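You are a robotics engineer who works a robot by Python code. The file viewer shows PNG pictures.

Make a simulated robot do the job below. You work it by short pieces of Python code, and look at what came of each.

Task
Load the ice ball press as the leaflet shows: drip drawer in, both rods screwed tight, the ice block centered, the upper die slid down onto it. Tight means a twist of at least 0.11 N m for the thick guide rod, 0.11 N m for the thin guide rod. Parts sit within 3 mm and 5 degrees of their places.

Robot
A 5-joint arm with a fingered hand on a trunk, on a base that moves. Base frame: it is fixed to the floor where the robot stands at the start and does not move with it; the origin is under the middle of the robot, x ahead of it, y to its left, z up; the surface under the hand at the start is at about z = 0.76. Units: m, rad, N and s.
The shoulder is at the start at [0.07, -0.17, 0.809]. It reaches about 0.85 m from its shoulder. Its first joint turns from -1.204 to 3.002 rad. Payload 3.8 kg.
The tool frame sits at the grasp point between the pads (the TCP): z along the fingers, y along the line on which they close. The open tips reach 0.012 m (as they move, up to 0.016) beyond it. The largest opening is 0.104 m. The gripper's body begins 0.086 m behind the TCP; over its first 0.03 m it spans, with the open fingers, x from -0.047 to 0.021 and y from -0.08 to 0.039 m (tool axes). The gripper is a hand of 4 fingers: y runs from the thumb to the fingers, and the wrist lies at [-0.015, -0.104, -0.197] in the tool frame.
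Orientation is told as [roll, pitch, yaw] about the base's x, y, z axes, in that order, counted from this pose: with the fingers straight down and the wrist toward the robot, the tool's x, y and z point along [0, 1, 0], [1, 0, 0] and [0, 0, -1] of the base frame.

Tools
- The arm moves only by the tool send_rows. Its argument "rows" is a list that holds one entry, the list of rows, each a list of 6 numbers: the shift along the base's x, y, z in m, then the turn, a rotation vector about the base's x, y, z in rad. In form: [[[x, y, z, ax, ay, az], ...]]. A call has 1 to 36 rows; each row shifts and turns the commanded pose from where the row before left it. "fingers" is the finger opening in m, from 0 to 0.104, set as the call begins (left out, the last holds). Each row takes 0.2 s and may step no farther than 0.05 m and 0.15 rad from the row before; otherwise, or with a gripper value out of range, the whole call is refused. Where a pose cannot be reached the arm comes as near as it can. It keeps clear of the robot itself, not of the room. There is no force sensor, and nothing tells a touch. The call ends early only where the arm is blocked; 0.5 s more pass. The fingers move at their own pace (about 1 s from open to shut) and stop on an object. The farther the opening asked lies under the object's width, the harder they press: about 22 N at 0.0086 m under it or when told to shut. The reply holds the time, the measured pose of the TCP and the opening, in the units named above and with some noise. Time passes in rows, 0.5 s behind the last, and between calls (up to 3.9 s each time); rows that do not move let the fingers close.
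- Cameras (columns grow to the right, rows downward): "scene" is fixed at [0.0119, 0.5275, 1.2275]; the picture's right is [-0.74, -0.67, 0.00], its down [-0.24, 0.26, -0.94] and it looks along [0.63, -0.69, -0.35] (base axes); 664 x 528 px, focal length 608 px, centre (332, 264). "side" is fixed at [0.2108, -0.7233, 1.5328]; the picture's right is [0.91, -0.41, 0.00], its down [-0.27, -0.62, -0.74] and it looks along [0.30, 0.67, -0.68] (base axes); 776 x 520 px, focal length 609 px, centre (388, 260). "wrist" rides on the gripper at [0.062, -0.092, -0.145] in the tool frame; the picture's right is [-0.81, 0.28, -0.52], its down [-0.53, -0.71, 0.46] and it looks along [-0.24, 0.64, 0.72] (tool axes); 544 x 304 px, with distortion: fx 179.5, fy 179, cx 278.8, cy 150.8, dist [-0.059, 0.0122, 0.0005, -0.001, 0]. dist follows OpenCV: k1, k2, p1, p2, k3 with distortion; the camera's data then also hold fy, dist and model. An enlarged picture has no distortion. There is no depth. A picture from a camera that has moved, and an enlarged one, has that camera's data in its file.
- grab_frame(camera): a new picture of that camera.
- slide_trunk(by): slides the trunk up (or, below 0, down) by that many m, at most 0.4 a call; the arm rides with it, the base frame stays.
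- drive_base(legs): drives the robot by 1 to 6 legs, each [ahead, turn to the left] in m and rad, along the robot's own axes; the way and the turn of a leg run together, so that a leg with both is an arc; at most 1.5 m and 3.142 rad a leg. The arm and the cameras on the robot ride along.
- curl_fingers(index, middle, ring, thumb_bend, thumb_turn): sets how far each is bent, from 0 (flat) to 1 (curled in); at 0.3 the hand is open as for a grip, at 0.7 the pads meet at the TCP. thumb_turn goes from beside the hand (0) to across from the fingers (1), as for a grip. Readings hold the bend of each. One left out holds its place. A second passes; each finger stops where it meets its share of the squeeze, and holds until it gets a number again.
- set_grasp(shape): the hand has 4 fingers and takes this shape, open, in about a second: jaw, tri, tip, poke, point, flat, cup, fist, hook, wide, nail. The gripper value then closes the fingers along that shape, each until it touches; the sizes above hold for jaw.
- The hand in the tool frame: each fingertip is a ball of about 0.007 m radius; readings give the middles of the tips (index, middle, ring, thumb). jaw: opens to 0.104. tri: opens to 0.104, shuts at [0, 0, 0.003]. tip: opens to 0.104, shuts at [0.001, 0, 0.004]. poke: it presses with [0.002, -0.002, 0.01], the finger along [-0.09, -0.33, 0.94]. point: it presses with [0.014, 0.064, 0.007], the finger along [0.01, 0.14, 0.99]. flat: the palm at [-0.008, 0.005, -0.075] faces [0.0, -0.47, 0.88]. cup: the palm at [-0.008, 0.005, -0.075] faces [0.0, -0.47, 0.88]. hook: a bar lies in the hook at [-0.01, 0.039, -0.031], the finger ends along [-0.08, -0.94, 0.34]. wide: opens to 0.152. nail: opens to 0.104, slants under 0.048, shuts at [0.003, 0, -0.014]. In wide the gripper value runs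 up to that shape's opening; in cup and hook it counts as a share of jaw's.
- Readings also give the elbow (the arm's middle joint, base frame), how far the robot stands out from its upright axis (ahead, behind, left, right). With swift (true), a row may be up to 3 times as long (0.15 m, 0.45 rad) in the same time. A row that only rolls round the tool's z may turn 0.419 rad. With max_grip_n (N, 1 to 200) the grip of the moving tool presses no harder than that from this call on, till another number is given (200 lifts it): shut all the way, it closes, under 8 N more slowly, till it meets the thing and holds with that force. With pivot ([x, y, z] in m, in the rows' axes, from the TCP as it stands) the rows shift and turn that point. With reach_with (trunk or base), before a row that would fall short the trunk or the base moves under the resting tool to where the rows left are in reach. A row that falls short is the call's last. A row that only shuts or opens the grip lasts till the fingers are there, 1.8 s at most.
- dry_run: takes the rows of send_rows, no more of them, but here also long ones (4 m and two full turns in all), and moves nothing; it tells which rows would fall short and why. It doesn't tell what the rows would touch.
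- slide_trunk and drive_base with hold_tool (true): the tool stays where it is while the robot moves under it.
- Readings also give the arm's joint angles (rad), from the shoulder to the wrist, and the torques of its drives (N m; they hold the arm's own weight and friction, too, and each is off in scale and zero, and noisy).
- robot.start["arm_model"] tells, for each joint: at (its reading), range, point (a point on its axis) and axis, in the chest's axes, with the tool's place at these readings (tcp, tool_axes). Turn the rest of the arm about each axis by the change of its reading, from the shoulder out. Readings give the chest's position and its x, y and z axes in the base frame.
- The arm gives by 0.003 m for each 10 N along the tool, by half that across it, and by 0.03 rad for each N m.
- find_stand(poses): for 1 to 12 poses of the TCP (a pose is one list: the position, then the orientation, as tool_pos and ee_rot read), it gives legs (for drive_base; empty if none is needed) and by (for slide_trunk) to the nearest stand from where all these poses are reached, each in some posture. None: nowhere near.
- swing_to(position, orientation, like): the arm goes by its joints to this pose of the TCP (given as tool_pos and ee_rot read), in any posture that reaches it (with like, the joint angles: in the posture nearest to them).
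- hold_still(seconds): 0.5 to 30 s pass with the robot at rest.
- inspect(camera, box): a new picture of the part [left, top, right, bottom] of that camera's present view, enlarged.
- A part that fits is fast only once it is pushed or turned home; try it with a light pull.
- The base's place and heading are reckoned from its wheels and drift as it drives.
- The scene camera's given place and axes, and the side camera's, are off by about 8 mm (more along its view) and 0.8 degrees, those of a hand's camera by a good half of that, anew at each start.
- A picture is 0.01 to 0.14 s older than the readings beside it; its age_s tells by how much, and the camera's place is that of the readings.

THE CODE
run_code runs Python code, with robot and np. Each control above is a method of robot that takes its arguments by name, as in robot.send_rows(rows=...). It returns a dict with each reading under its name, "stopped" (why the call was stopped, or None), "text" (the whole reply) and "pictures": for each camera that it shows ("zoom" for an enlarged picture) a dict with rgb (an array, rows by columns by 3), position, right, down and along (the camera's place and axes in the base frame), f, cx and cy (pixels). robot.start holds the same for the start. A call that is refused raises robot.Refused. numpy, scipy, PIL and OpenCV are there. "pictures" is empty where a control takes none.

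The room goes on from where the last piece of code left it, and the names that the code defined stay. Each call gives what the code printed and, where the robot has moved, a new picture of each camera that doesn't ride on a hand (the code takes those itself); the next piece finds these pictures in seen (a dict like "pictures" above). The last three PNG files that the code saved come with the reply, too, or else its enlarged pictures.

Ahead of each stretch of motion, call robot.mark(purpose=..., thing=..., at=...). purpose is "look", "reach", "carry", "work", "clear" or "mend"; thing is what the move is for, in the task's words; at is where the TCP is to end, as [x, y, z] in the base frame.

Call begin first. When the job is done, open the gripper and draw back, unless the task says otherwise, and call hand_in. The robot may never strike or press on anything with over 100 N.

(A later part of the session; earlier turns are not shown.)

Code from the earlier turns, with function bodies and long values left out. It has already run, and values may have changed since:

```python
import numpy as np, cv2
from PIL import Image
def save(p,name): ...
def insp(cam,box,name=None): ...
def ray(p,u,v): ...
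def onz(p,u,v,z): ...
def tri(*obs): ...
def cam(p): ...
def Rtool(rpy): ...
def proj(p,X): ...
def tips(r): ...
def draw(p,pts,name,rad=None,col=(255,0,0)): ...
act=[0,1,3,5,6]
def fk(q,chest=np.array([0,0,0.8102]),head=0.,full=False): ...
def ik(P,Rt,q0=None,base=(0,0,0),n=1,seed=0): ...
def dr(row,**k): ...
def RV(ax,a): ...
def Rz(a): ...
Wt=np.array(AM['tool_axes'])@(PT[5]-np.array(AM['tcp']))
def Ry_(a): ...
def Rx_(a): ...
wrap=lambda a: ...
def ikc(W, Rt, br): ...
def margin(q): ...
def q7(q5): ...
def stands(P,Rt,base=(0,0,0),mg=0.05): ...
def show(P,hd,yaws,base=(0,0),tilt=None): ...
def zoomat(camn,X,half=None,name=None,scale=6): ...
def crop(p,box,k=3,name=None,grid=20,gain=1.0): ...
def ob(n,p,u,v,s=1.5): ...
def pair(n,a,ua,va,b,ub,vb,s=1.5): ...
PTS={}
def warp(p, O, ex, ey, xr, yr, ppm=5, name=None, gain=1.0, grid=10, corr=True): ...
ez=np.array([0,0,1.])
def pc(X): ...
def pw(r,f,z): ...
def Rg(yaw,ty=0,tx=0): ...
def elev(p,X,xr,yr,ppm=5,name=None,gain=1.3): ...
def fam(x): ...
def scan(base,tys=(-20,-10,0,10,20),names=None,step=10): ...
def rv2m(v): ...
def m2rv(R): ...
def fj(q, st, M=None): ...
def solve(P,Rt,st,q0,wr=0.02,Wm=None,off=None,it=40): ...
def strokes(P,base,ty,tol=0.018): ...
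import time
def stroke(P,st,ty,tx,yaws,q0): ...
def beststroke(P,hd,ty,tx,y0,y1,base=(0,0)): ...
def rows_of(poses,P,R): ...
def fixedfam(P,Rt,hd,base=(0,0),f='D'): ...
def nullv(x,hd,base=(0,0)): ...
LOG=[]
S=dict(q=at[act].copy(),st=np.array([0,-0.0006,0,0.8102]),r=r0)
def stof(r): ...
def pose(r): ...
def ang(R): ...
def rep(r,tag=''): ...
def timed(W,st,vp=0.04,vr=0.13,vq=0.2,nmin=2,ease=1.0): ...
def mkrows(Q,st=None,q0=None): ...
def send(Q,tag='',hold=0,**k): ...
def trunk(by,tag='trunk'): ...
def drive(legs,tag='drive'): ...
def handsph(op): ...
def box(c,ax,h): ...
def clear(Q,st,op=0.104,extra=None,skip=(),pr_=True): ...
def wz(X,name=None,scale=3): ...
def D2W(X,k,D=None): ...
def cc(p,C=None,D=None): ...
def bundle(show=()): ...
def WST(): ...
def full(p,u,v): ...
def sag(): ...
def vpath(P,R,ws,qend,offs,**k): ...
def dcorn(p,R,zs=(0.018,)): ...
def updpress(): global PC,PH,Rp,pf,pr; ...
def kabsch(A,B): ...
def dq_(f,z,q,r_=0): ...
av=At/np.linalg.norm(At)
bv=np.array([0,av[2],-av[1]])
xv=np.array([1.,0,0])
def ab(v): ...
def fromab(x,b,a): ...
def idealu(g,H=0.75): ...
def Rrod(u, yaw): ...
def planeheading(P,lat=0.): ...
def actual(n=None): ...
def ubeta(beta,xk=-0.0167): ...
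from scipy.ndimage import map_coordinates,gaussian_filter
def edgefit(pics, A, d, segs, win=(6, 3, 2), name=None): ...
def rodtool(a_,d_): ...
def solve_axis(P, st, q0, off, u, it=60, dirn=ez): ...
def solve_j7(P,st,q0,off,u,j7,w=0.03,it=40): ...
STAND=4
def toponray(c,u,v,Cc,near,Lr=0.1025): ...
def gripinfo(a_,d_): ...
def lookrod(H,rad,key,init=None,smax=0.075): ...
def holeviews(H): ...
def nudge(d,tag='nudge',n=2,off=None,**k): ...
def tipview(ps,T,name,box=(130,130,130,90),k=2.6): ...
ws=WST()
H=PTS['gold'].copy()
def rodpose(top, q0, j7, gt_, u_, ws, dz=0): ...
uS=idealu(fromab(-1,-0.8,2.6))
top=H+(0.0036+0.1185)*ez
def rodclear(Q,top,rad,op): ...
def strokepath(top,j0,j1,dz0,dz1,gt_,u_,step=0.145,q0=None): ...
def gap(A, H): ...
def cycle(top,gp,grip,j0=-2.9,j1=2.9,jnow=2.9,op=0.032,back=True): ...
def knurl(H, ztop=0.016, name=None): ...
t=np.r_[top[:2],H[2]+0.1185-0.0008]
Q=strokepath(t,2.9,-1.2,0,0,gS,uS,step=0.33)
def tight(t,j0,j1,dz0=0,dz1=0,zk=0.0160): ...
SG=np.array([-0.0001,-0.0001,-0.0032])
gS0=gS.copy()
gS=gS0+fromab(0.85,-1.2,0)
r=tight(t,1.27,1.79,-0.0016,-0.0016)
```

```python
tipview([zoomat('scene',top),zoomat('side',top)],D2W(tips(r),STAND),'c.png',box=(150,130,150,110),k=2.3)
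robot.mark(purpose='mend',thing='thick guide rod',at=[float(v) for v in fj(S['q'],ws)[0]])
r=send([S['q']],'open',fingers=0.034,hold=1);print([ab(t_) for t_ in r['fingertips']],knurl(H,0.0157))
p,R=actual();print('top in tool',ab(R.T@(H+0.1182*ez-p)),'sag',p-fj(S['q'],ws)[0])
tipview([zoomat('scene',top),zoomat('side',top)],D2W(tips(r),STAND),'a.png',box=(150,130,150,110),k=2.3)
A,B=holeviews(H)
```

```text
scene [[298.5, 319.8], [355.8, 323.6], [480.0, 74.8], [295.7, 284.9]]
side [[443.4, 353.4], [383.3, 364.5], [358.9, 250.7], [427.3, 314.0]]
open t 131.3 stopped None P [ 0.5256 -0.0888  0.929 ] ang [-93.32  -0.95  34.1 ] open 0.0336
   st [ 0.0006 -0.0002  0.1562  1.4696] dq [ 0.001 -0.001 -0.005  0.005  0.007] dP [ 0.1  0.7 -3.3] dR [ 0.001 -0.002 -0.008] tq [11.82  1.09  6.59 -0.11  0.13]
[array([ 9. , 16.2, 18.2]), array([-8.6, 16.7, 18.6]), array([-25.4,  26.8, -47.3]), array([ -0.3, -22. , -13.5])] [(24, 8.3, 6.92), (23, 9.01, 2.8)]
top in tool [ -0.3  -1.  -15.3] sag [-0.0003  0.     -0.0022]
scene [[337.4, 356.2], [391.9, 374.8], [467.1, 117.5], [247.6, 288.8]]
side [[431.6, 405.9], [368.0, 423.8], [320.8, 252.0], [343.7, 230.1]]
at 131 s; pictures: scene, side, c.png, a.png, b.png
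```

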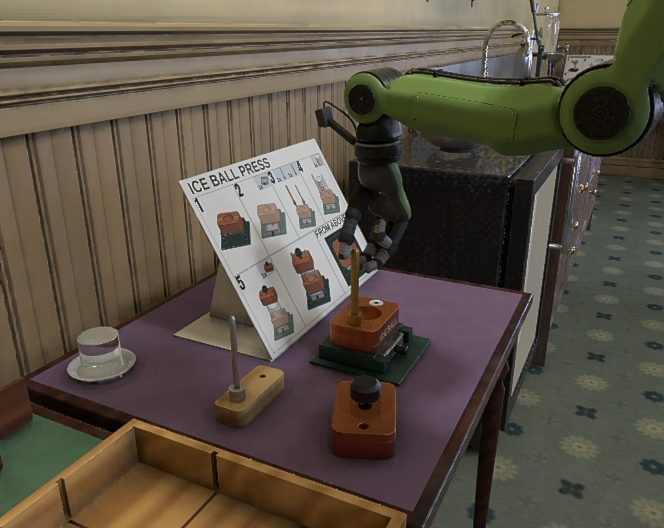

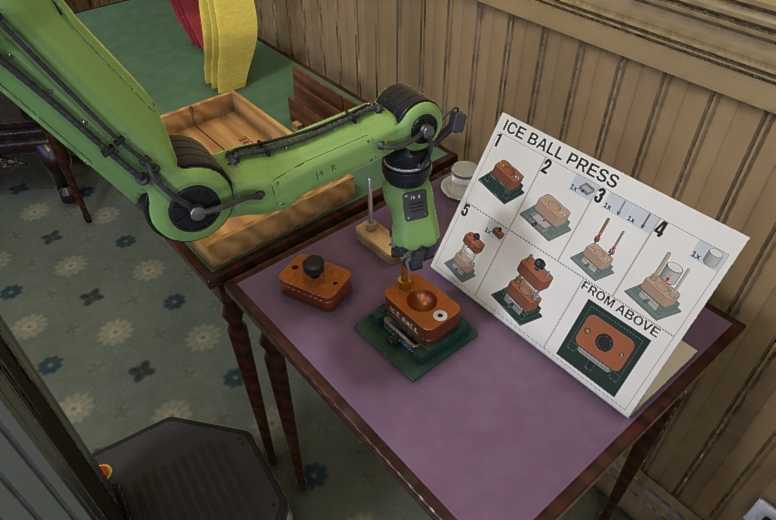

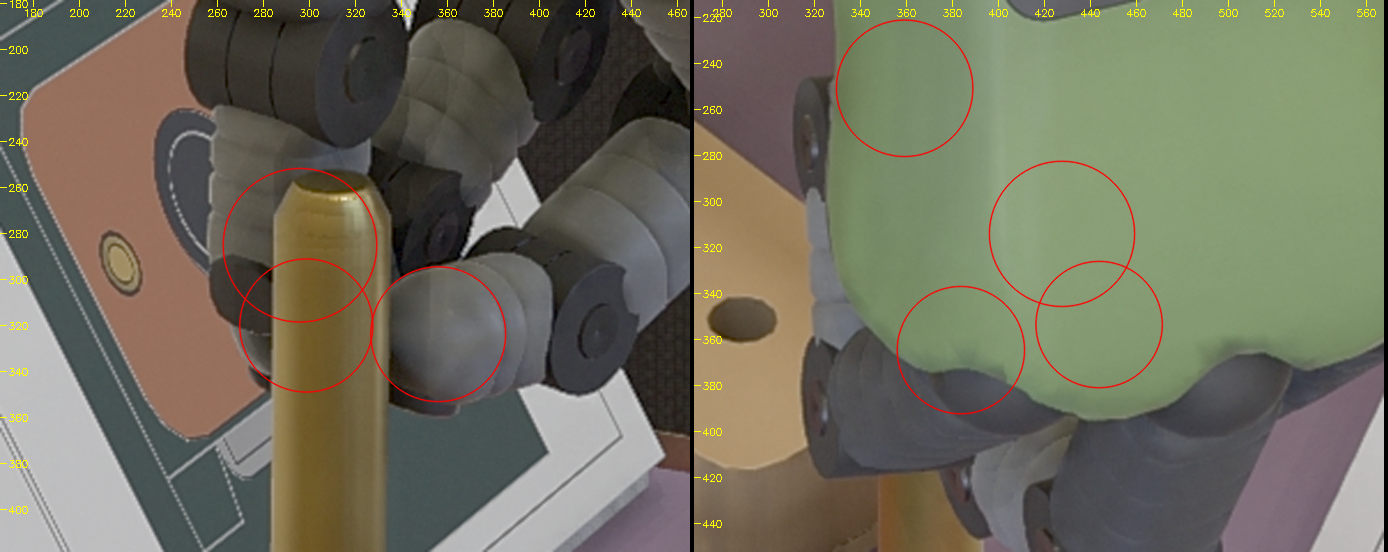

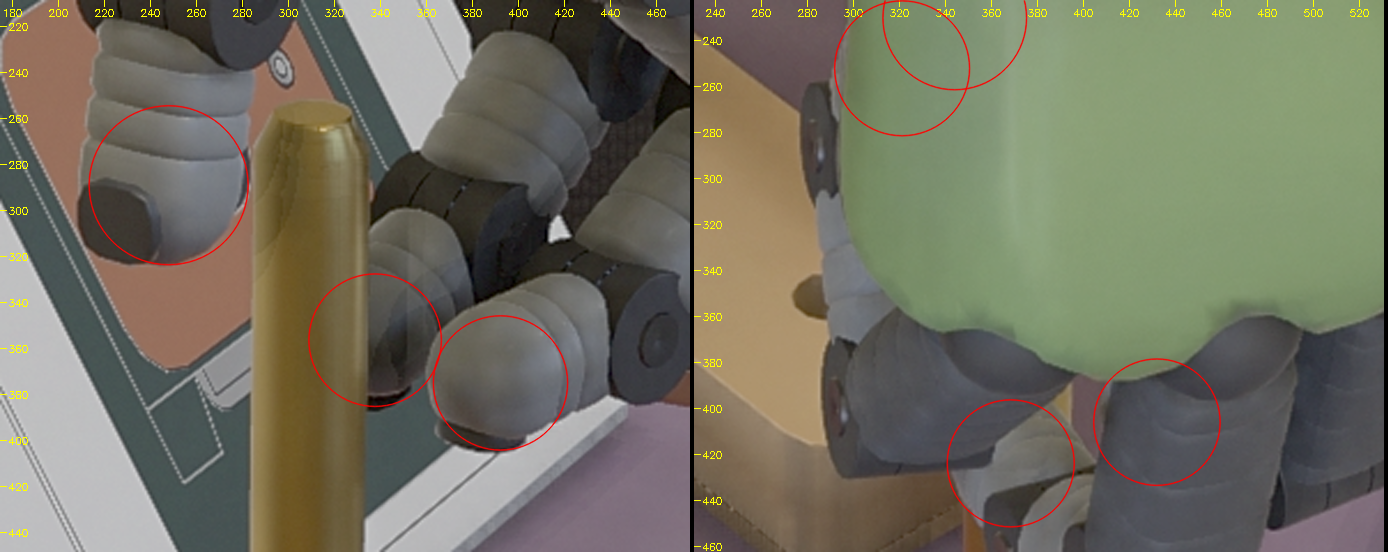

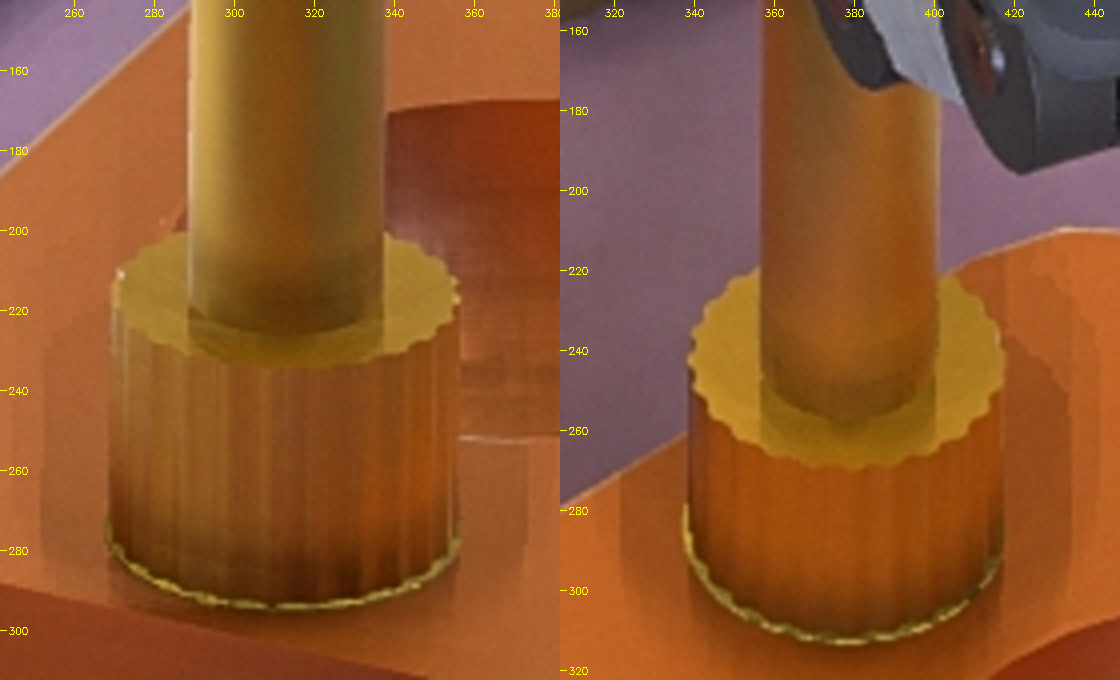

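```python
def solve_pinch(P,st,q0,yaw,tx=0.,off=np.array([0,0,0.004])):
    dirn=np.array([np.cos(yaw)*np.cos(tx),np.sin(yaw)*np.cos(tx),np.sin(tx)])
    q,ep,et=solve_axis(P,st,q0,off,np.array([0,1.,0]),dirn=dirn,it=25);R=fj(q,st)[1]
    return q,np.linalg.norm(ep)+et*1e-3,np.degrees(np.arctan2(R[2,0],-R[2,2]))
def pinchrange(P,hd,z,tlo=28,thi=48,sgn=1):
    st=(0,0,hd,z);best=(0,)
    seeds=[]
    for y0 in range(-100,100,20):
        q,e,t_=solve_pinch(P,st,[0.1,0.3,1.4,-1.0,np.radians(np.degrees(hd)-y0)],np.radians(y0))
        if e<1e-4 and margin(q)>0.03:seeds.append((abs(sgn*t_-38),y0,q))
    for _,y0,qs in sorted(seeds,key=lambda s:s[0])[:2]:
        ok=[]
        for sg in(1,-1):
            q=qs
            for y in range(y0,y0+sg*120,sg*4):
                q,e,t_=solve_pinch(P,st,q,np.radians(y))
                if e>1e-4 or margin(q)<0.03 or not(0<sgn*t_<70):break
                if tlo<=sgn*t_<=thi:ok.append((y,t_,q))
        if ok:
            ok.sort(key=lambda o:o[0]);L=ok[-1][0]-ok[0][0]
            if L>best[0]:best=(L,ok[-1][0],round(ok[-1][1]),ok[0][0],round(ok[0][1]),ok[len(ok)//2][2].round(2).tolist())
    return best
t0=time.time()
for n in('gold','white'):
    P=PTS[n]+0.011*ez
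    for h in(0.0,0.15,0.3,0.42,0.5,0.6):
        print(n,h,[(z,pinchrange(P,h,z)[:5]) for z in(1.15,1.25,1.32,1.39,1.46)])
print(time.time()-t0)
```

```text
gold 0.0 [(1.15, (12, -28, 32, -40, 48)), (1.25, (12, -28, 30, -40, 46)), (1.32, (12, -28, 29, -40, 45)), (1.39, (12, -28, 29, -40, 44)), (1.46, (12, -28, 28, -40, 44))]
gold 0.15 [(1.15, (8, -32, 31, -40, 46)), (1.25, (4, -32, 33, -36, 40)), (1.32, (8, -28, 28, -36, 42)), (1.39, (8, -28, 29, -36, 43)), (1.46, (8, -28, 30, -36, 43))]
gold 0.3 [(1.15, (0,)), (1.25, (0,)), (1.32, (4, -28, 28, -32, 39)), (1.39, (4, -28, 32, -32, 43)), (1.46, (4, -28, 34, -32, 44))]
gold 0.42 [(1.15, (0,)), (1.25, (0,)), (1.32, (0,)), (1.39, (0,)), (1.46, (4, -24, 32, -28, 47))]
gold 0.5 [(1.15, (0,)), (1.25, (0,)), (1.32, (0,)), (1.39, (0,)), (1.46, (0,))]
gold 0.6 [(1.15, (0,)), (1.25, (0,)), (1.32, (0,)), (1.39, (0,)), (1.46, (0,))]
white 0.0 [(1.15, (8, -40, 30, -48, 43)), (1.25, (8, -40, 31, -48, 47)), (1.32, (4, -40, 32, -44, 39)), (1.39, (4, -40, 33, -44, 40)), (1.46, (8, -36, 28, -44, 41))]
white 0.15 [(1.15, (0,)), (1.25, (0,)), (1.32, (4, -40, 32, -44, 47)), (1.39, (0,)), (1.46, (4, -36, 30, -40, 38))]
white 0.3 [(1.15, (0,)), (1.25, (0,)), (1.32, (0,)), (1.39, (0,)), (1.46, (0,))]
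white 0.42 [(1.15, (16, -48, 42, -64, 29)), (1.25, (0,)), (1.32, (0,)), (1.39, (0,)), (1.46, (0,))]
white 0.5 [(1.15, (12, -60, 42, -72, 32)), (1.25, (0,)), (1.32, (0,)), (1.39, (0,)), (1.46, (0,))]
white 0.6 [(1.15, (8, -72, 44, -80, 39)), (1.25, (16, -44, 28, -60, 29)), (1.32, (0,)), (1.39, (0,)), (1.46, (0,))]
10.61031436920166
at 131 s; pictures: none, as the robot has not moved
```

```python
for cn in['scene','side']:
    p=robot.grab_frame(camera=cn)['pictures'][cn];Image.fromarray(p['rgb']).resize((p['rgb'].shape[1]*3//2,p['rgb'].shape[0]*3//2),Image.LANCZOS).save(cn+'.png')
p=robot.grab_frame(camera='wrist')['pictures']['wrist'];Image.fromarray(p['rgb']).resize((1088,608),Image.LANCZOS).save('w.png')
print(H,top,gS,uS,SG, av,bv,xv,Wt)
```

```text
[ 0.5249 -0.0908  0.826 ] [ 0.5249 -0.0908  0.9481] [-0.0005 -0.0095 -0.0106] [-0.0187 -0.5625 -0.8266] [-0.0001 -0.0001 -0.0032] [0.     0.6018 0.7987] [ 0.      0.7987 -0.6018] [1. 0. 0.] [-0.015  -0.1044 -0.1973]
at 131 s; pictures: scene.png, side.png, w.png
```

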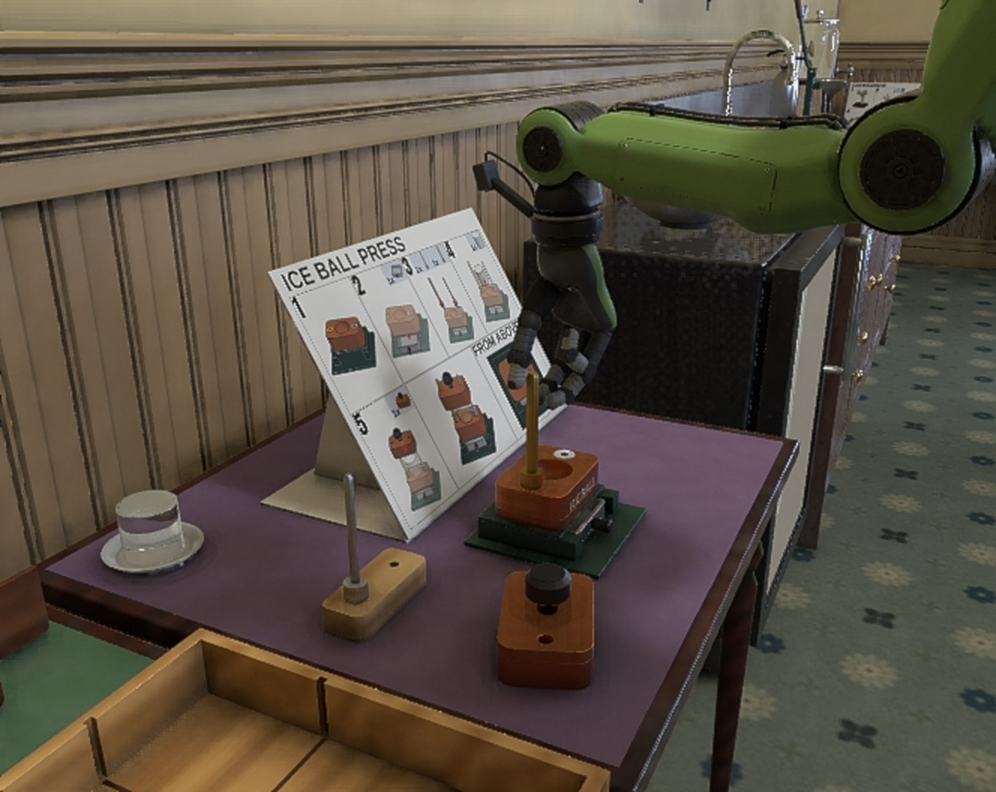

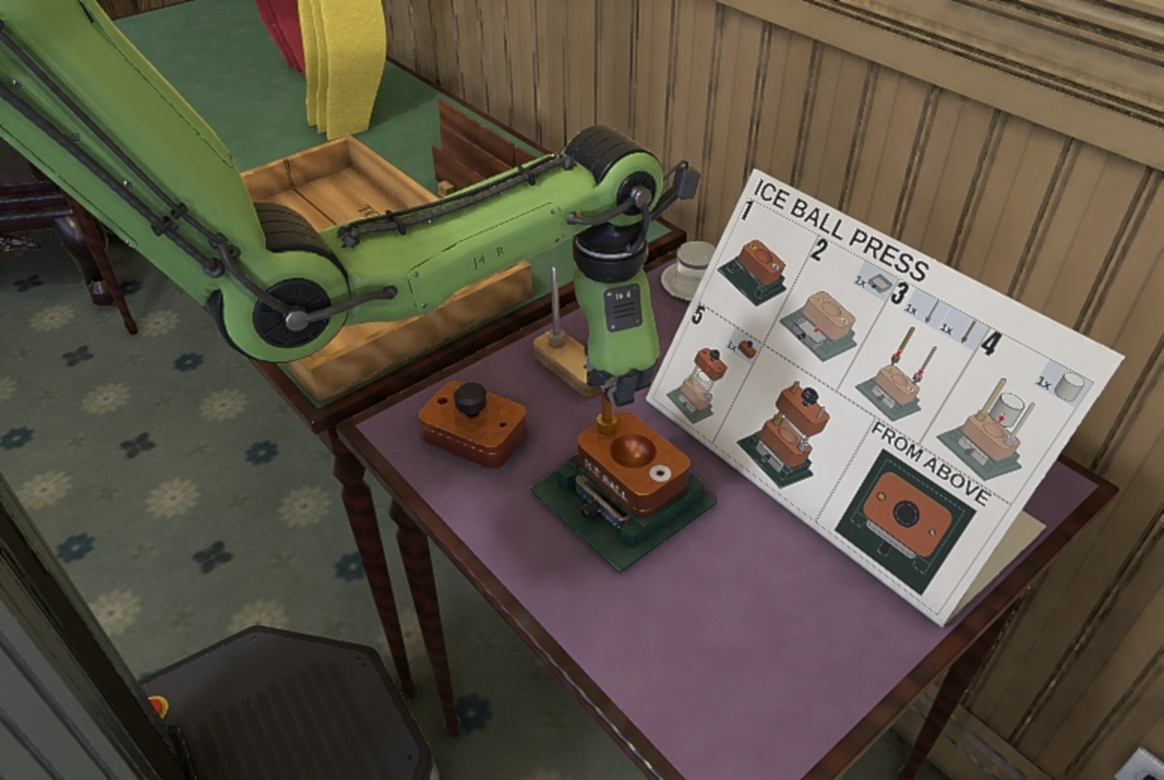

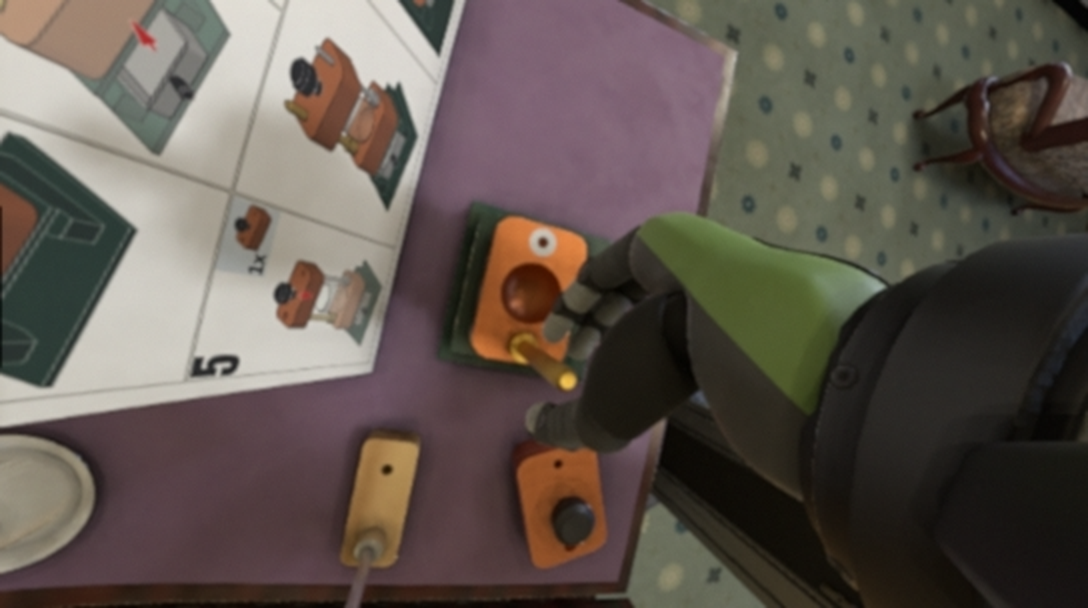

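```python
for i,(tag,r,q) in enumerate(LOG):
    if i>=len(LOG)-34:
        print(i,tag,r['clock'],r.get('shape'),'op',r['opening'],'bend',r['bend'],'J7',r['joint angles'][6],'tq',np.array(r['joint torques'])[act],'\n     ',[ (1000*np.array(t)).round(1).tolist() for t in np.array(r['fingertips'])[[0,1,3]]])
p=zoomat('scene',np.array([0.525,-0.09,0.98]),scale=3);Image.fromarray(p['rgb']).resize((1328,1056),Image.LANCZOS).save('a.png')
```

```text
19 curl 49.4 fingers op 0.0209 bend [0.77, 0.7, 0.92, 0.47, 1.0] J7 -2.793 tq [13.59 -0.16  6.31 -0.22  0.1 ] 
      [[4.7, -7.5, -8.6], [-11.7, 13.6, -2.0], [-2.5, -41.9, 3.2]]
20 drive 50.7 fingers op 0.0215 bend [0.77, 0.77, 0.92, 0.51, 1.0] J7 -2.793 tq [13.41  0.59  6.5  -0.25  0.02] 
      [[4.7, -7.5, -8.6], [-10.8, -6.1, -9.4], [-2.7, -42.3, 2.6]]
21 down 53.1 fingers op 0.0237 bend [0.77, 0.77, 0.92, 0.48, 1.0] J7 -2.796 tq [13.78 -0.03  6.01 -0.11  0.11] 
      [[4.7, -7.5, -8.6], [-10.8, -6.1, -9.4], [-3.2, -44.2, 3.0]]
22 thumb 54.4 fingers op 0.0076 bend [0.77, 0.76, 0.92, 0.69, 1.0] J7 -2.796 tq [11.94 -0.41  5.67 -0.11  0.02] 
      [[4.7, -7.5, -8.6], [-10.5, -3.8, -8.5], [-1.0, -25.6, 5.1]]
23 trunk 55.2 fingers op 0.0054 bend [0.76, 0.75, 0.92, 0.63, 1.0] J7 -2.794 tq [15.05  0.58  7.34  0.08  0.14] 
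      [[5.1, -5.3, -7.1], [-11.0, 0.1, -7.6], [-1.5, -21.8, 3.2]]
24 ease 56.2 fingers op 0.0049 bend [0.76, 0.75, 0.92, 0.62, 1.0] J7 -2.793 tq [15.79  0.46  7.17  0.    0.18] 
      [[5.1, -5.3, -7.1], [-11.0, 0.1, -7.6], [-2.0, -20.5, 4.0]]
25 trunk 57.2 fingers op 0.002 bend [0.77, 0.74, 0.92, 0.63, 1.0] J7 -2.793 tq [14.08  0.54  6.67 -0.35  0.03] 
      [[4.9, -7.9, -8.4], [-12.5, 0.7, -4.7], [-1.0, -18.9, 4.2]]
26 trunk 58.4 fingers op 0.0029 bend [0.77, 0.73, 0.92, 0.7, 1.0] J7 -2.793 tq [14.54  0.05  6.91 -0.4   0.08] 
      [[5.6, -7.5, -7.9], [-8.8, 3.6, -2.9], [-1.6, -19.1, 4.2]]
27 drive 59.9 fingers op 0.0031 bend [0.77, 0.73, 0.92, 0.7, 1.0] J7 -2.793 tq [14.45  0.16  6.49 -0.22  0.14] 
      [[5.6, -7.5, -7.9], [-8.8, 3.6, -2.9], [-1.6, -19.1, 4.2]]
28 over gold 64.5 fingers op 0.0029 bend [0.77, 0.73, 0.92, 0.7, 1.0] J7 -0.41 tq [12.42 -0.27  6.67  0.44  0.14] 
      [[5.6, -7.5, -7.9], [-8.8, 3.6, -2.9], [-1.6, -19.1, 4.2]]
29 align 65.9 fingers op 0.0029 bend [0.77, 0.73, 0.92, 0.7, 1.0] J7 -0.569 tq [10.71 -0.18  7.42  0.54  0.11] 
      [[5.4, -7.2, -6.6], [-8.8, 3.6, -2.9], [-1.6, -19.1, 4.2]]
30 shift 66.6 fingers op 0.0029 bend [0.77, 0.73, 0.92, 0.7, 1.0] J7 -0.567 tq [11.65  0.9   7.44  0.41  0.13] 
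      [[5.4, -7.2, -6.6], [-8.8, 3.6, -2.9], [-1.6, -19.1, 4.2]]
31 insert 67.8 fingers op 0.0041 bend [0.77, 0.74, 0.92, 0.7, 1.0] J7 -0.569 tq [7.87 0.34 4.27 0.04 0.13] 
      [[5.4, -7.0, -8.3], [-8.7, 2.5, -4.9], [-2.3, -19.9, 5.0]]
32 ease 68.6 fingers op 0.0041 bend [0.77, 0.73, 0.92, 0.7, 1.0] J7 -0.567 tq [11.18 -0.02  7.66  0.36  0.1 ] 
      [[5.1, -6.5, -7.4], [-9.0, 2.4, -4.5], [-1.5, -19.2, 5.3]]
33 nudge 69.4 fingers op 0.0041 bend [0.77, 0.73, 0.92, 0.7, 1.0] J7 -0.569 tq [10.47  0.28  7.55  0.45  0.15] 
      [[5.1, -6.5, -7.4], [-9.8, 2.7, -4.3], [-1.5, -19.2, 5.3]]
34 nudge 70.4 fingers op 0.0041 bend [0.77, 0.73, 0.92, 0.7, 1.0] J7 -0.567 tq [11.86  0.74  7.36  0.41  0.09] 
      [[5.1, -6.5, -7.4], [-9.8, 2.7, -4.3], [-1.5, -19.2, 5.3]]
35 trunk 71.0 fingers op 0.0041 bend [0.77, 0.73, 0.92, 0.7, 1.0] J7 -0.567 tq [11.49  0.56  6.93  0.62  0.14] 
      [[5.1, -6.5, -7.4], [-9.8, 2.7, -4.3], [-1.5, -19.2, 5.3]]
36 in 72.2 fingers op 0.0022 bend [0.77, 0.73, 0.92, 0.7, 1.0] J7 -0.661 tq [10.    0.87  6.74  0.65  0.21] 
      [[5.7, -9.0, -6.6], [-9.8, 2.7, -4.3], [-1.5, -19.2, 5.3]]
37 rewind 77.9 tri op 0.0332 bend [0.57, 0.58, 0.95, 0.58, 1.0] J7 -2.8 tq [11.86 -0.46  6.41 -0.29  0.12] 
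      [[7.4, 23.5, 3.8], [-8.4, 23.6, 4.4], [-0.3, -25.4, 3.1]]
38 grip 79.9 tri op 0.0111 bend [0.68, 0.65, 1.0, 0.66, 1.0] J7 -2.8 tq [11.29  0.15  6.89 -0.04  0.05] 
      [[8.7, 9.9, 2.6], [-9.2, 13.5, 3.6], [1.2, -14.0, 3.2]]
39 turn 83.3 tri op 0.0093 bend [0.7, 0.67, 1.0, 0.67, 1.0] J7 -0.798 tq [12.74 -2.35  6.17 -0.27  0.25] 
      [[9.1, 9.0, 2.8], [-10.4, 10.9, 3.3], [-1.4, -13.4, 2.3]]
40 turn 88.9 tri op 0.0092 bend [0.7, 0.67, 1.0, 0.67, 1.0] J7 2.889 tq [10.19  2.52  5.36 -0.1   0.28] 
      [[9.1, 9.0, 2.8], [-9.9, 12.1, 2.5], [-1.4, -13.4, 2.3]]
41 back 94.0 tri op 0.0327 bend [0.58, 0.58, 0.95, 0.58, 1.0] J7 -2.904 tq [11.5   0.51  6.11 -0.12  0.03] 
      [[9.8, 22.3, 4.2], [-8.6, 22.3, 3.5], [0.2, -25.4, 3.5]]
42 turn 101.5 tri op 0.009 bend [0.71, 0.65, 1.0, 0.66, 1.0] J7 2.896 tq [10.4   2.53  6.01 -0.22  0.26] 
      [[8.0, 4.3, 2.6], [-10.0, 14.8, 3.2], [-1.8, -13.9, 2.8]]
43 back 106.9 tri op 0.0318 bend [0.57, 0.57, 0.95, 0.58, 1.0] J7 -2.902 tq [11.63  1.01  6.63 -0.28  0.07] 
      [[9.4, 23.3, 4.2], [-8.8, 24.0, 4.0], [-2.0, -24.8, 2.5]]
44 turn 114.4 tri op 0.0085 bend [0.7, 0.65, 1.0, 0.65, 1.0] J7 2.896 tq [13.55  2.59  6.75  0.42  0.24] 
      [[8.0, 6.1, 3.3], [-9.2, 12.9, 3.5], [-0.7, -14.5, 3.3]]
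45 back 118.7 tri op 0.0316 bend [0.57, 0.57, 0.95, 0.57, 1.0] J7 -1.194 tq [14.28  0.55  6.14 -0.11  0.12] 
      [[9.8, 22.5, 3.6], [-8.9, 24.2, 3.3], [-0.6, -24.5, 2.5]]
46 grip 120.4 tri op 0.01 bend [0.71, 0.65, 0.99, 0.65, 1.0] J7 -1.189 tq [13.71 -1.99  6.99  0.11  0.18] 
      [[7.9, 3.9, 3.2], [-10.1, 13.9, 5.0], [0.3, -14.1, 3.4]]
47 tighten 122.3 tri op 0.0092 bend [0.72, 0.64, 1.0, 0.65, 1.0] J7 -0.559 tq [13.39  1.71  5.71  0.47  0.12] 
      [[7.1, 0.3, 0.7], [-10.1, 13.9, 5.0], [0.9, -12.8, 1.6]]
48 tighten 124.0 tri op 0.0101 bend [0.72, 0.64, 1.0, 0.65, 1.0] J7 0.077 tq [12.98  7.55  6.18  0.47 -0.16] 
      [[7.5, 1.3, 0.8], [-9.6, 15.3, 3.8], [0.9, -12.8, 1.6]]
49 tighten 125.7 tri op 0.0101 bend [0.72, 0.64, 1.0, 0.65, 1.0] J7 0.714 tq [10.9   9.86  4.52 -0.8  -0.17] 
      [[7.5, 1.3, 0.8], [-9.6, 15.3, 3.8], [0.9, -12.8, 1.6]]
50 tighten 127.4 tri op 0.0087 bend [0.73, 0.65, 1.0, 0.64, 1.0] J7 1.232 tq [ 9.45  9.27  5.25 -1.13  0.02] 
      [[7.3, -1.7, -0.5], [-7.9, 13.7, 2.7], [-0.6, -13.4, 1.9]]
51 tighten 129.1 tri op 0.0061 bend [0.68, 0.7, 0.99, 0.75, 0.99] J7 1.761 tq [ 8.57 -8.09  5.3  -1.68 -0.41] 
      [[9.1, 8.5, 5.8], [-8.2, 8.3, 2.3], [6.0, -1.0, -0.8]]
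52 open 131.3 tri op 0.0336 bend [0.57, 0.57, 0.95, 0.56, 1.0] J7 1.768 tq [11.82  1.09  6.59 -0.11  0.13] 
      [[9.0, 23.9, 4.8], [-8.6, 24.5, 4.8], [-0.3, -25.7, 2.5]]
at 131 s; pictures: a.png
```

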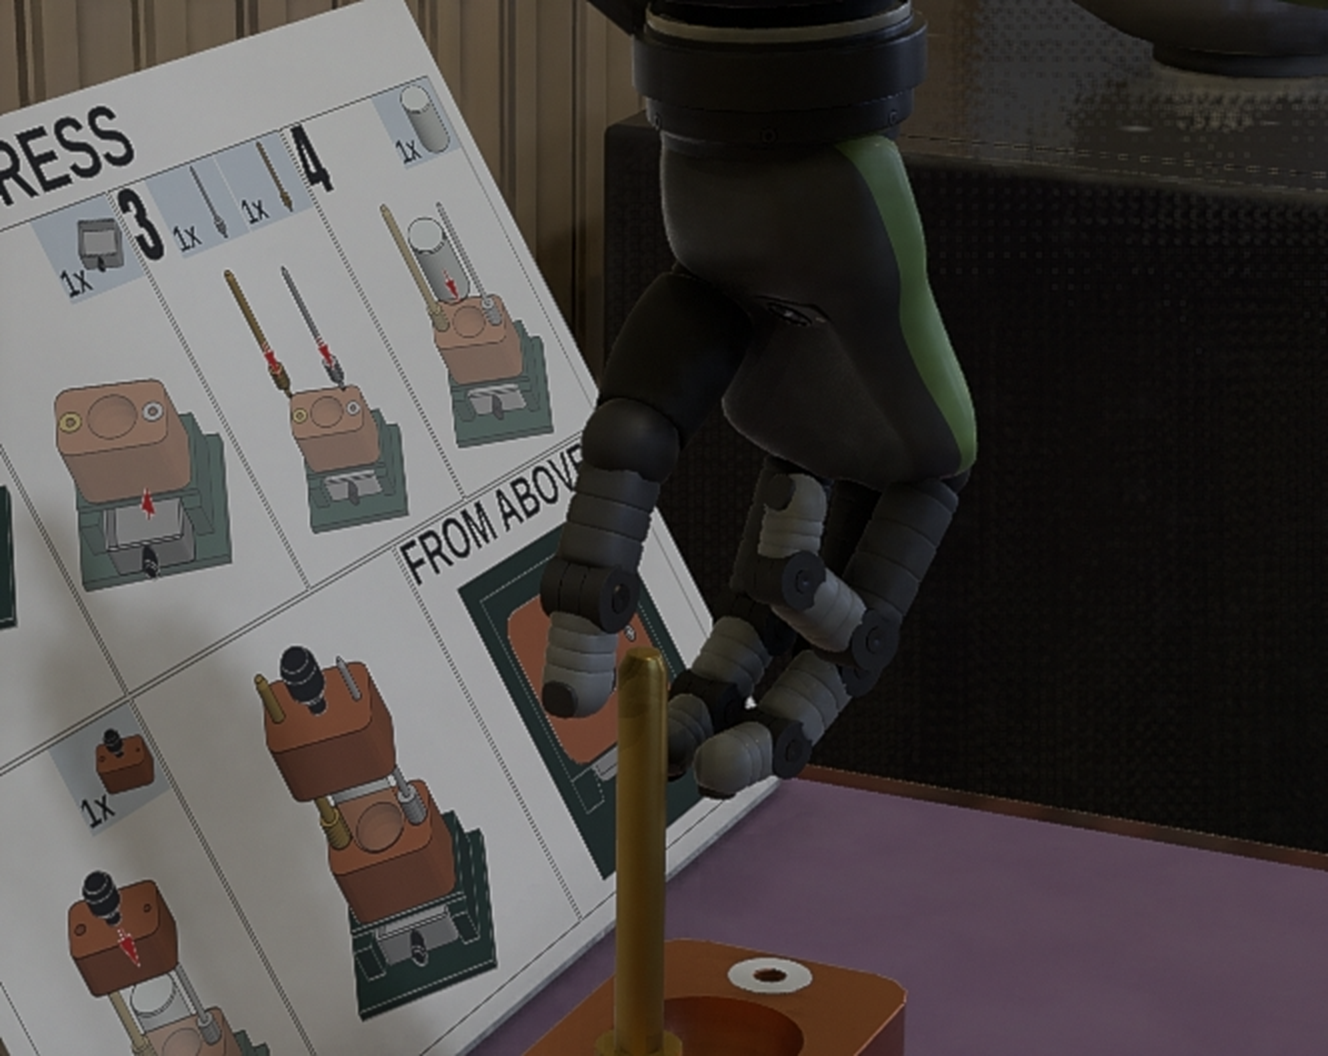

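```python
import time
def pscan(P,st,txs=(-8,0,8),yr=range(100,-20,-4),seed=None,tlo=-62,thi=-24):
    res={}
    for tx in txs:
        q=None;row=[]
        best=None
        for y0 in (40,50,30,60,20,70):
            yy=np.radians(y0)+st[2]
            for sd in ([0.0,0.1,1.2,-0.3,-0.8],[0.3,0.3,1.6,-0.9,-0.8],[0.5,0.6,1.8,-1.2,-0.3]):
                q,e,t_=solve_pinch(P,st,sd,yy,np.radians(tx))
                if e<1e-4 and margin(q)>0.03 and -70<t_<-15:
                    if best is None or abs(t_+42)<best[0]:best=(abs(t_+42),y0,q)
        if best is None:continue
        for sg in(1,-1):
            q=best[2]
            for y in range(best[1],best[1]+sg*90,sg*2):
                q,e,t_=solve_pinch(P,st,q,np.radians(y)+st[2],np.radians(tx))
                if e>1e-4 or margin(q)<0.03 or not(-80<t_<-5):break
                if tlo<=t_<=thi:row.append((y,t_,q))
        row.sort(key=lambda o:o[0]);res[tx]=row
    return res
Pc=H+0.0105*ez
t0=time.time()
for hd in(0.148,0.3,0.45):
  for z in(1.47,1.35,1.2,1.05):
    res=pscan(Pc,(0,0,hd,z))
    print(hd,z,{tx:(r[0][0],round(r[0][1]),r[-1][0],round(r[-1][1])) for tx,r in res.items() if r},res[0][len(res[0])//2][2].round(2) if res.get(0) else None)
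print(time.time()-t0)
```

```text
0.148 1.47 {-8: (36, -24, 54, -62), 0: (30, -24, 50, -59), 8: (26, -24, 48, -61)} [ 0.   -0.04  1.23 -0.36 -0.93]
0.148 1.35 {-8: (38, -26, 54, -62), 0: (32, -26, 50, -60), 8: (26, -24, 46, -56)} [-0.08 -0.05  1.75 -0.81 -0.94]
0.148 1.2 {-8: (38, -25, 54, -52), 0: (32, -25, 50, -56), 8: (28, -26, 46, -55)} [ 0.05 -0.06  2.17 -1.37 -0.93]
0.148 1.05 {0: (40, -33, 52, -55), 8: (28, -25, 44, -46)} [ 0.32 -0.09  2.44 -1.79 -1.13]
0.3 1.47 {-8: (26, -25, 50, -59), 0: (22, -24, 48, -61), 8: (20, -24, 46, -61)} [-0.09  0.09  1.3  -0.31 -0.81]
0.3 1.35 {-8: (24, -25, 50, -59), 0: (22, -26, 48, -60), 8: (20, -25, 46, -59)} [-0.19  0.13  1.82 -0.73 -0.78]
0.3 1.2 {-8: (20, -25, 48, -57), 0: (18, -25, 48, -61), 8: (16, -25, 48, -62)} [-0.06  0.17  2.26 -1.31 -0.7 ]
0.3 1.05 {} None
0.45 1.47 {-8: (16, -24, 48, -59), 0: (16, -25, 46, -59), 8: (16, -25, 46, -62)} [-0.19  0.23  1.37 -0.32 -0.6 ]
0.45 1.35 {-8: (12, -25, 50, -61), 0: (12, -25, 50, -62), 8: (14, -25, 50, -61)} [-0.3   0.34  1.87 -0.7  -0.5 ]
0.45 1.2 {-8: (0, -24, 50, -61), 0: (2, -25, 68, -62), 8: (4, -24, 78, -60)} [-0.32  0.53  2.33 -1.06 -0.46]
0.45 1.05 {} None
8.934324502944946
at 131 s; pictures: none, as the robot has not moved
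```

```python
for hd,z in[(0.5,1.40),(0.5,1.33),(0.5,1.28),(0.5,1.24),(0.42,1.22),(0.42,1.18),(0.55,1.36)]:
    st=(0,0,hd,z);res=pscan(Pc,st,txs=(0,),tlo=-66,thi=-20)
    print('hd',hd,'z',z)
    for y,t_,q in res.get(0,[])[::4]:
        p,R,J,ps=fj(q,st)
        print('  yaw',y,'ty',round(t_),q.round(2),'svP',np.linalg.svd(J[:3,:4])[1].round(3),'elbow',ps[2].round(2),'wrist',ps[3].round(2))
```

```text
hd 0.5 z 1.4
  yaw 6 ty -21 [-0.23  0.36  1.71 -0.82 -0.02] svP [0.813 0.498 0.177] elbow [ 0.16 -0.24  1.08] wrist [ 0.41 -0.1   1.03]
  yaw 14 ty -26 [-0.25  0.36  1.72 -0.74 -0.18] svP [0.817 0.487 0.179] elbow [ 0.15 -0.24  1.08] wrist [ 0.4  -0.11  1.02]
  yaw 22 ty -32 [-0.28  0.35  1.71 -0.64 -0.33] svP [0.821 0.473 0.181] elbow [ 0.15 -0.25  1.09] wrist [ 0.39 -0.11  1.02]
  yaw 30 ty -38 [-0.32  0.35  1.69 -0.51 -0.49] svP [0.826 0.458 0.184] elbow [ 0.14 -0.25  1.09] wrist [ 0.37 -0.12  1.  ]
  yaw 36 ty -44 [-0.35  0.35  1.67 -0.38 -0.61] svP [0.83  0.446 0.187] elbow [ 0.13 -0.26  1.09] wrist [ 0.36 -0.13  0.99]
  yaw 44 ty -53 [-0.38  0.35  1.6  -0.15 -0.78] svP [0.834 0.433 0.193] elbow [ 0.12 -0.26  1.09] wrist [ 0.35 -0.14  0.97]
hd 0.5 z 1.33
  yaw 2 ty -21 [-0.23  0.43  1.96 -1.08  0.08] svP [0.742 0.437 0.191] elbow [ 0.17 -0.26  1.02] wrist [ 0.41 -0.09  1.03]
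  yaw 10 ty -26 [-0.26  0.43  1.96 -1.01 -0.07] svP [0.746 0.426 0.192] elbow [ 0.16 -0.26  1.02] wrist [ 0.4  -0.1   1.02]
  yaw 18 ty -31 [-0.3   0.43  1.97 -0.91 -0.21] svP [0.752 0.413 0.192] elbow [ 0.16 -0.27  1.03] wrist [ 0.39 -0.1   1.02]
  yaw 26 ty -37 [-0.35  0.44  1.96 -0.79 -0.34] svP [0.758 0.399 0.191] elbow [ 0.15 -0.28  1.03] wrist [ 0.38 -0.11  1.01]
  yaw 32 ty -41 [-0.38  0.45  1.95 -0.68 -0.44] svP [0.762 0.388 0.189] elbow [ 0.14 -0.29  1.04] wrist [ 0.37 -0.12  1.  ]
  yaw 40 ty -48 [-0.43  0.47  1.92 -0.5  -0.57] svP [0.768 0.376 0.184] elbow [ 0.13 -0.3   1.04] wrist [ 0.36 -0.14  0.98]
  yaw 48 ty -56 [-0.47  0.48  1.86 -0.28 -0.7 ] svP [0.773 0.368 0.178] elbow [ 0.12 -0.31  1.05] wrist [ 0.35 -0.16  0.96]
hd 0.5 z 1.28
  yaw -4 ty -20 [-0.19  0.47  2.1  -1.31  0.18] svP [0.689 0.411 0.198] elbow [ 0.19 -0.26  0.98] wrist [ 0.41 -0.08  1.03]
  yaw 4 ty -25 [-0.22  0.47  2.11 -1.23  0.05] svP [0.693 0.401 0.199] elbow [ 0.18 -0.27  0.98] wrist [ 0.4  -0.09  1.03]
  yaw 12 ty -29 [-0.26  0.48  2.12 -1.14 -0.08] svP [0.698 0.389 0.198] elbow [ 0.17 -0.28  0.98] wrist [ 0.39 -0.09  1.02]
  yaw 20 ty -34 [-0.31  0.49  2.12 -1.03 -0.21] svP [0.705 0.377 0.195] elbow [ 0.16 -0.29  0.99] wrist [ 0.38 -0.1   1.01]
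  yaw 28 ty -40 [-0.37  0.52  2.12 -0.9  -0.32] svP [0.711 0.366 0.188] elbow [ 0.15 -0.3   0.99] wrist [ 0.37 -0.11  1.  ]
  yaw 34 ty -44 [-0.41  0.54  2.11 -0.78 -0.39] svP [0.716 0.361 0.179] elbow [ 0.15 -0.31  1.  ] wrist [ 0.36 -0.12  0.99]
  yaw 42 ty -50 [-0.47  0.58  2.08 -0.6  -0.48] svP [0.722 0.359 0.164] elbow [ 0.14 -0.33  1.01] wrist [ 0.36 -0.14  0.98]
  yaw 50 ty -55 [-0.52  0.63  2.03 -0.39 -0.57] svP [0.725 0.362 0.146] elbow [ 0.14 -0.34  1.03] wrist [ 0.35 -0.16  0.96]
  yaw 58 ty -62 [-0.56  0.66  1.95 -0.16 -0.67] svP [0.727 0.367 0.131] elbow [ 0.14 -0.35  1.04] wrist [ 0.35 -0.19  0.94]
hd 0.5 z 1.24
  yaw -8 ty -20 [-0.13  0.49  2.2  -1.49  0.23] svP [0.647 0.395 0.203] elbow [ 0.21 -0.26  0.94] wrist [ 0.41 -0.08  1.03]
  yaw 0 ty -25 [-0.17  0.49  2.21 -1.41  0.1 ] svP [0.651 0.386 0.204] elbow [ 0.2  -0.27  0.94] wrist [ 0.4  -0.08  1.03]
  yaw 8 ty -29 [-0.21  0.5   2.22 -1.33 -0.03] svP [0.656 0.374 0.203] elbow [ 0.19 -0.28  0.94] wrist [ 0.39 -0.08  1.02]
  yaw 16 ty -34 [-0.27  0.52  2.23 -1.22 -0.14] svP [0.663 0.363 0.199] elbow [ 0.18 -0.29  0.95] wrist [ 0.38 -0.09  1.01]
  yaw 24 ty -39 [-0.33  0.56  2.24 -1.08 -0.24] svP [0.67  0.354 0.191] elbow [ 0.17 -0.3   0.96] wrist [ 0.37 -0.1   1.  ]
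  yaw 30 ty -43 [-0.38  0.59  2.23 -0.97 -0.3 ] svP [0.675 0.351 0.18 ] elbow [ 0.17 -0.32  0.97] wrist [ 0.36 -0.11  0.99]
  yaw 38 ty -47 [-0.45  0.66  2.22 -0.8  -0.36] svP [0.679 0.355 0.159] elbow [ 0.16 -0.34  0.99] wrist [ 0.36 -0.13  0.98]
  yaw 46 ty -51 [-0.52  0.74  2.19 -0.62 -0.39] svP [0.681 0.368 0.135] elbow [ 0.16 -0.36  1.01] wrist [ 0.35 -0.15  0.97]
  yaw 54 ty -55 [-0.58  0.82  2.14 -0.43 -0.4 ] svP [0.678 0.387 0.109] elbow [ 0.17 -0.38  1.03] wrist [ 0.36 -0.17  0.96]
  yaw 62 ty -58 [-0.62  0.9   2.08 -0.24 -0.43] svP [0.672 0.406 0.087] elbow [ 0.18 -0.4   1.05] wrist [ 0.36 -0.2   0.96]
  yaw 70 ty -62 [-0.65  0.95  2.   -0.02 -0.49] svP [0.668 0.417 0.074] elbow [ 0.19 -0.4   1.06] wrist [ 0.37 -0.22  0.94]
hd 0.42 z 1.22
  yaw 0 ty -21 [-0.04  0.37  2.21 -1.53  0.02] svP [0.645 0.391 0.207] elbow [ 0.2  -0.23  0.9 ] wrist [ 0.41 -0.08  1.03]
  yaw 8 ty -26 [-0.07  0.37  2.23 -1.46 -0.13] svP [0.65  0.379 0.209] elbow [ 0.19 -0.24  0.9 ] wrist [ 0.4  -0.08  1.02]
  yaw 16 ty -31 [-0.12  0.37  2.25 -1.37 -0.27] svP [0.657 0.363 0.21 ] elbow [ 0.18 -0.24  0.9 ] wrist [ 0.39 -0.09  1.02]
  yaw 24 ty -37 [-0.18  0.39  2.26 -1.24 -0.4 ] svP [0.666 0.345 0.209] elbow [ 0.16 -0.26  0.91] wrist [ 0.37 -0.09  1.01]
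  yaw 30 ty -42 [-0.24  0.41  2.26 -1.13 -0.49] svP [0.674 0.331 0.205] elbow [ 0.15 -0.27  0.91] wrist [ 0.36 -0.1   1.  ]
  yaw 38 ty -49 [-0.32  0.45  2.26 -0.94 -0.59] svP [0.685 0.319 0.19 ] elbow [ 0.13 -0.29  0.92] wrist [ 0.35 -0.12  0.98]
  yaw 46 ty -56 [-0.4   0.5   2.23 -0.72 -0.67] svP [0.695 0.318 0.165] elbow [ 0.12 -0.31  0.94] wrist [ 0.34 -0.13  0.96]
  yaw 54 ty -63 [-0.48  0.57  2.17 -0.48 -0.73] svP [0.701 0.328 0.135] elbow [ 0.11 -0.34  0.95] wrist [ 0.33 -0.16  0.94]
hd 0.42 z 1.18
  yaw -2 ty -21 [ 0.05  0.38  2.29 -1.7   0.02] svP [0.605 0.38  0.21 ] elbow [ 0.22 -0.22  0.87] wrist [ 0.41 -0.08  1.03]
  yaw 6 ty -26 [ 0.01  0.38  2.31 -1.63 -0.13] svP [0.611 0.368 0.212] elbow [ 0.21 -0.23  0.87] wrist [ 0.4  -0.08  1.02]
  yaw 14 ty -32 [-0.04  0.39  2.33 -1.53 -0.26] svP [0.618 0.353 0.214] elbow [ 0.2  -0.24  0.86] wrist [ 0.39 -0.08  1.02]
  yaw 22 ty -38 [-0.11  0.4   2.35 -1.41 -0.39] svP [0.627 0.334 0.213] elbow [ 0.18 -0.25  0.87] wrist [ 0.37 -0.09  1.  ]
  yaw 30 ty -45 [-0.2   0.43  2.36 -1.25 -0.5 ] svP [0.639 0.317 0.206] elbow [ 0.16 -0.27  0.87] wrist [ 0.36 -0.1   0.99]
  yaw 36 ty -50 [-0.27  0.47  2.36 -1.1  -0.56] svP [0.648 0.31  0.191] elbow [ 0.15 -0.29  0.88] wrist [ 0.35 -0.11  0.98]
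  yaw 44 ty -56 [-0.37  0.56  2.35 -0.89 -0.6 ] svP [0.658 0.315 0.161] elbow [ 0.14 -0.32  0.9 ] wrist [ 0.34 -0.13  0.96]
  yaw 52 ty -61 [-0.45  0.67  2.31 -0.67 -0.6 ] svP [0.662 0.334 0.126] elbow [ 0.14 -0.36  0.93] wrist [ 0.34 -0.15  0.95]
  yaw 60 ty -64 [-0.52  0.8   2.26 -0.46 -0.56] svP [0.657 0.363 0.095] elbow [ 0.15 -0.39  0.96] wrist [ 0.34 -0.18  0.94]
  yaw 68 ty -65 [-0.57  0.94  2.2  -0.27 -0.5 ] svP [0.646 0.396 0.069] elbow [ 0.17 -0.41  1.  ] wrist [ 0.35 -0.2   0.93]
hd 0.55 z 1.36
  yaw 0 ty -20 [-0.28  0.46  1.87 -0.97  0.16] svP [0.764 0.456 0.184] elbow [ 0.18 -0.27  1.06] wrist [ 0.41 -0.1   1.03]
  yaw 8 ty -25 [-0.31  0.47  1.88 -0.89  0.02] svP [0.767 0.446 0.185] elbow [ 0.17 -0.27  1.06] wrist [ 0.4  -0.1   1.03]
  yaw 16 ty -30 [-0.34  0.47  1.88 -0.8  -0.12] svP [0.772 0.435 0.185] elbow [ 0.17 -0.28  1.07] wrist [ 0.39 -0.11  1.02]
  yaw 24 ty -35 [-0.38  0.48  1.87 -0.68 -0.26] svP [0.777 0.423 0.184] elbow [ 0.16 -0.29  1.07] wrist [ 0.38 -0.12  1.01]
  yaw 30 ty -39 [-0.41  0.49  1.86 -0.58 -0.36] svP [0.78  0.414 0.183] elbow [ 0.15 -0.29  1.07] wrist [ 0.37 -0.13  1.  ]
  yaw 38 ty -45 [-0.45  0.5   1.82 -0.42 -0.49] svP [0.785 0.403 0.181] elbow [ 0.14 -0.3   1.08] wrist [ 0.36 -0.14  0.99]
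  yaw 46 ty -53 [-0.49  0.5   1.76 -0.21 -0.63] svP [0.789 0.395 0.179] elbow [ 0.14 -0.31  1.08] wrist [ 0.35 -0.16  0.97]
  yaw 54 ty -63 [-0.5   0.5   1.65  0.07 -0.81] svP [0.79  0.39  0.183] elbow [ 0.13 -0.31  1.08] wrist [ 0.34 -0.18  0.94]
at 131 s; pictures: none, as the robot has not moved
```

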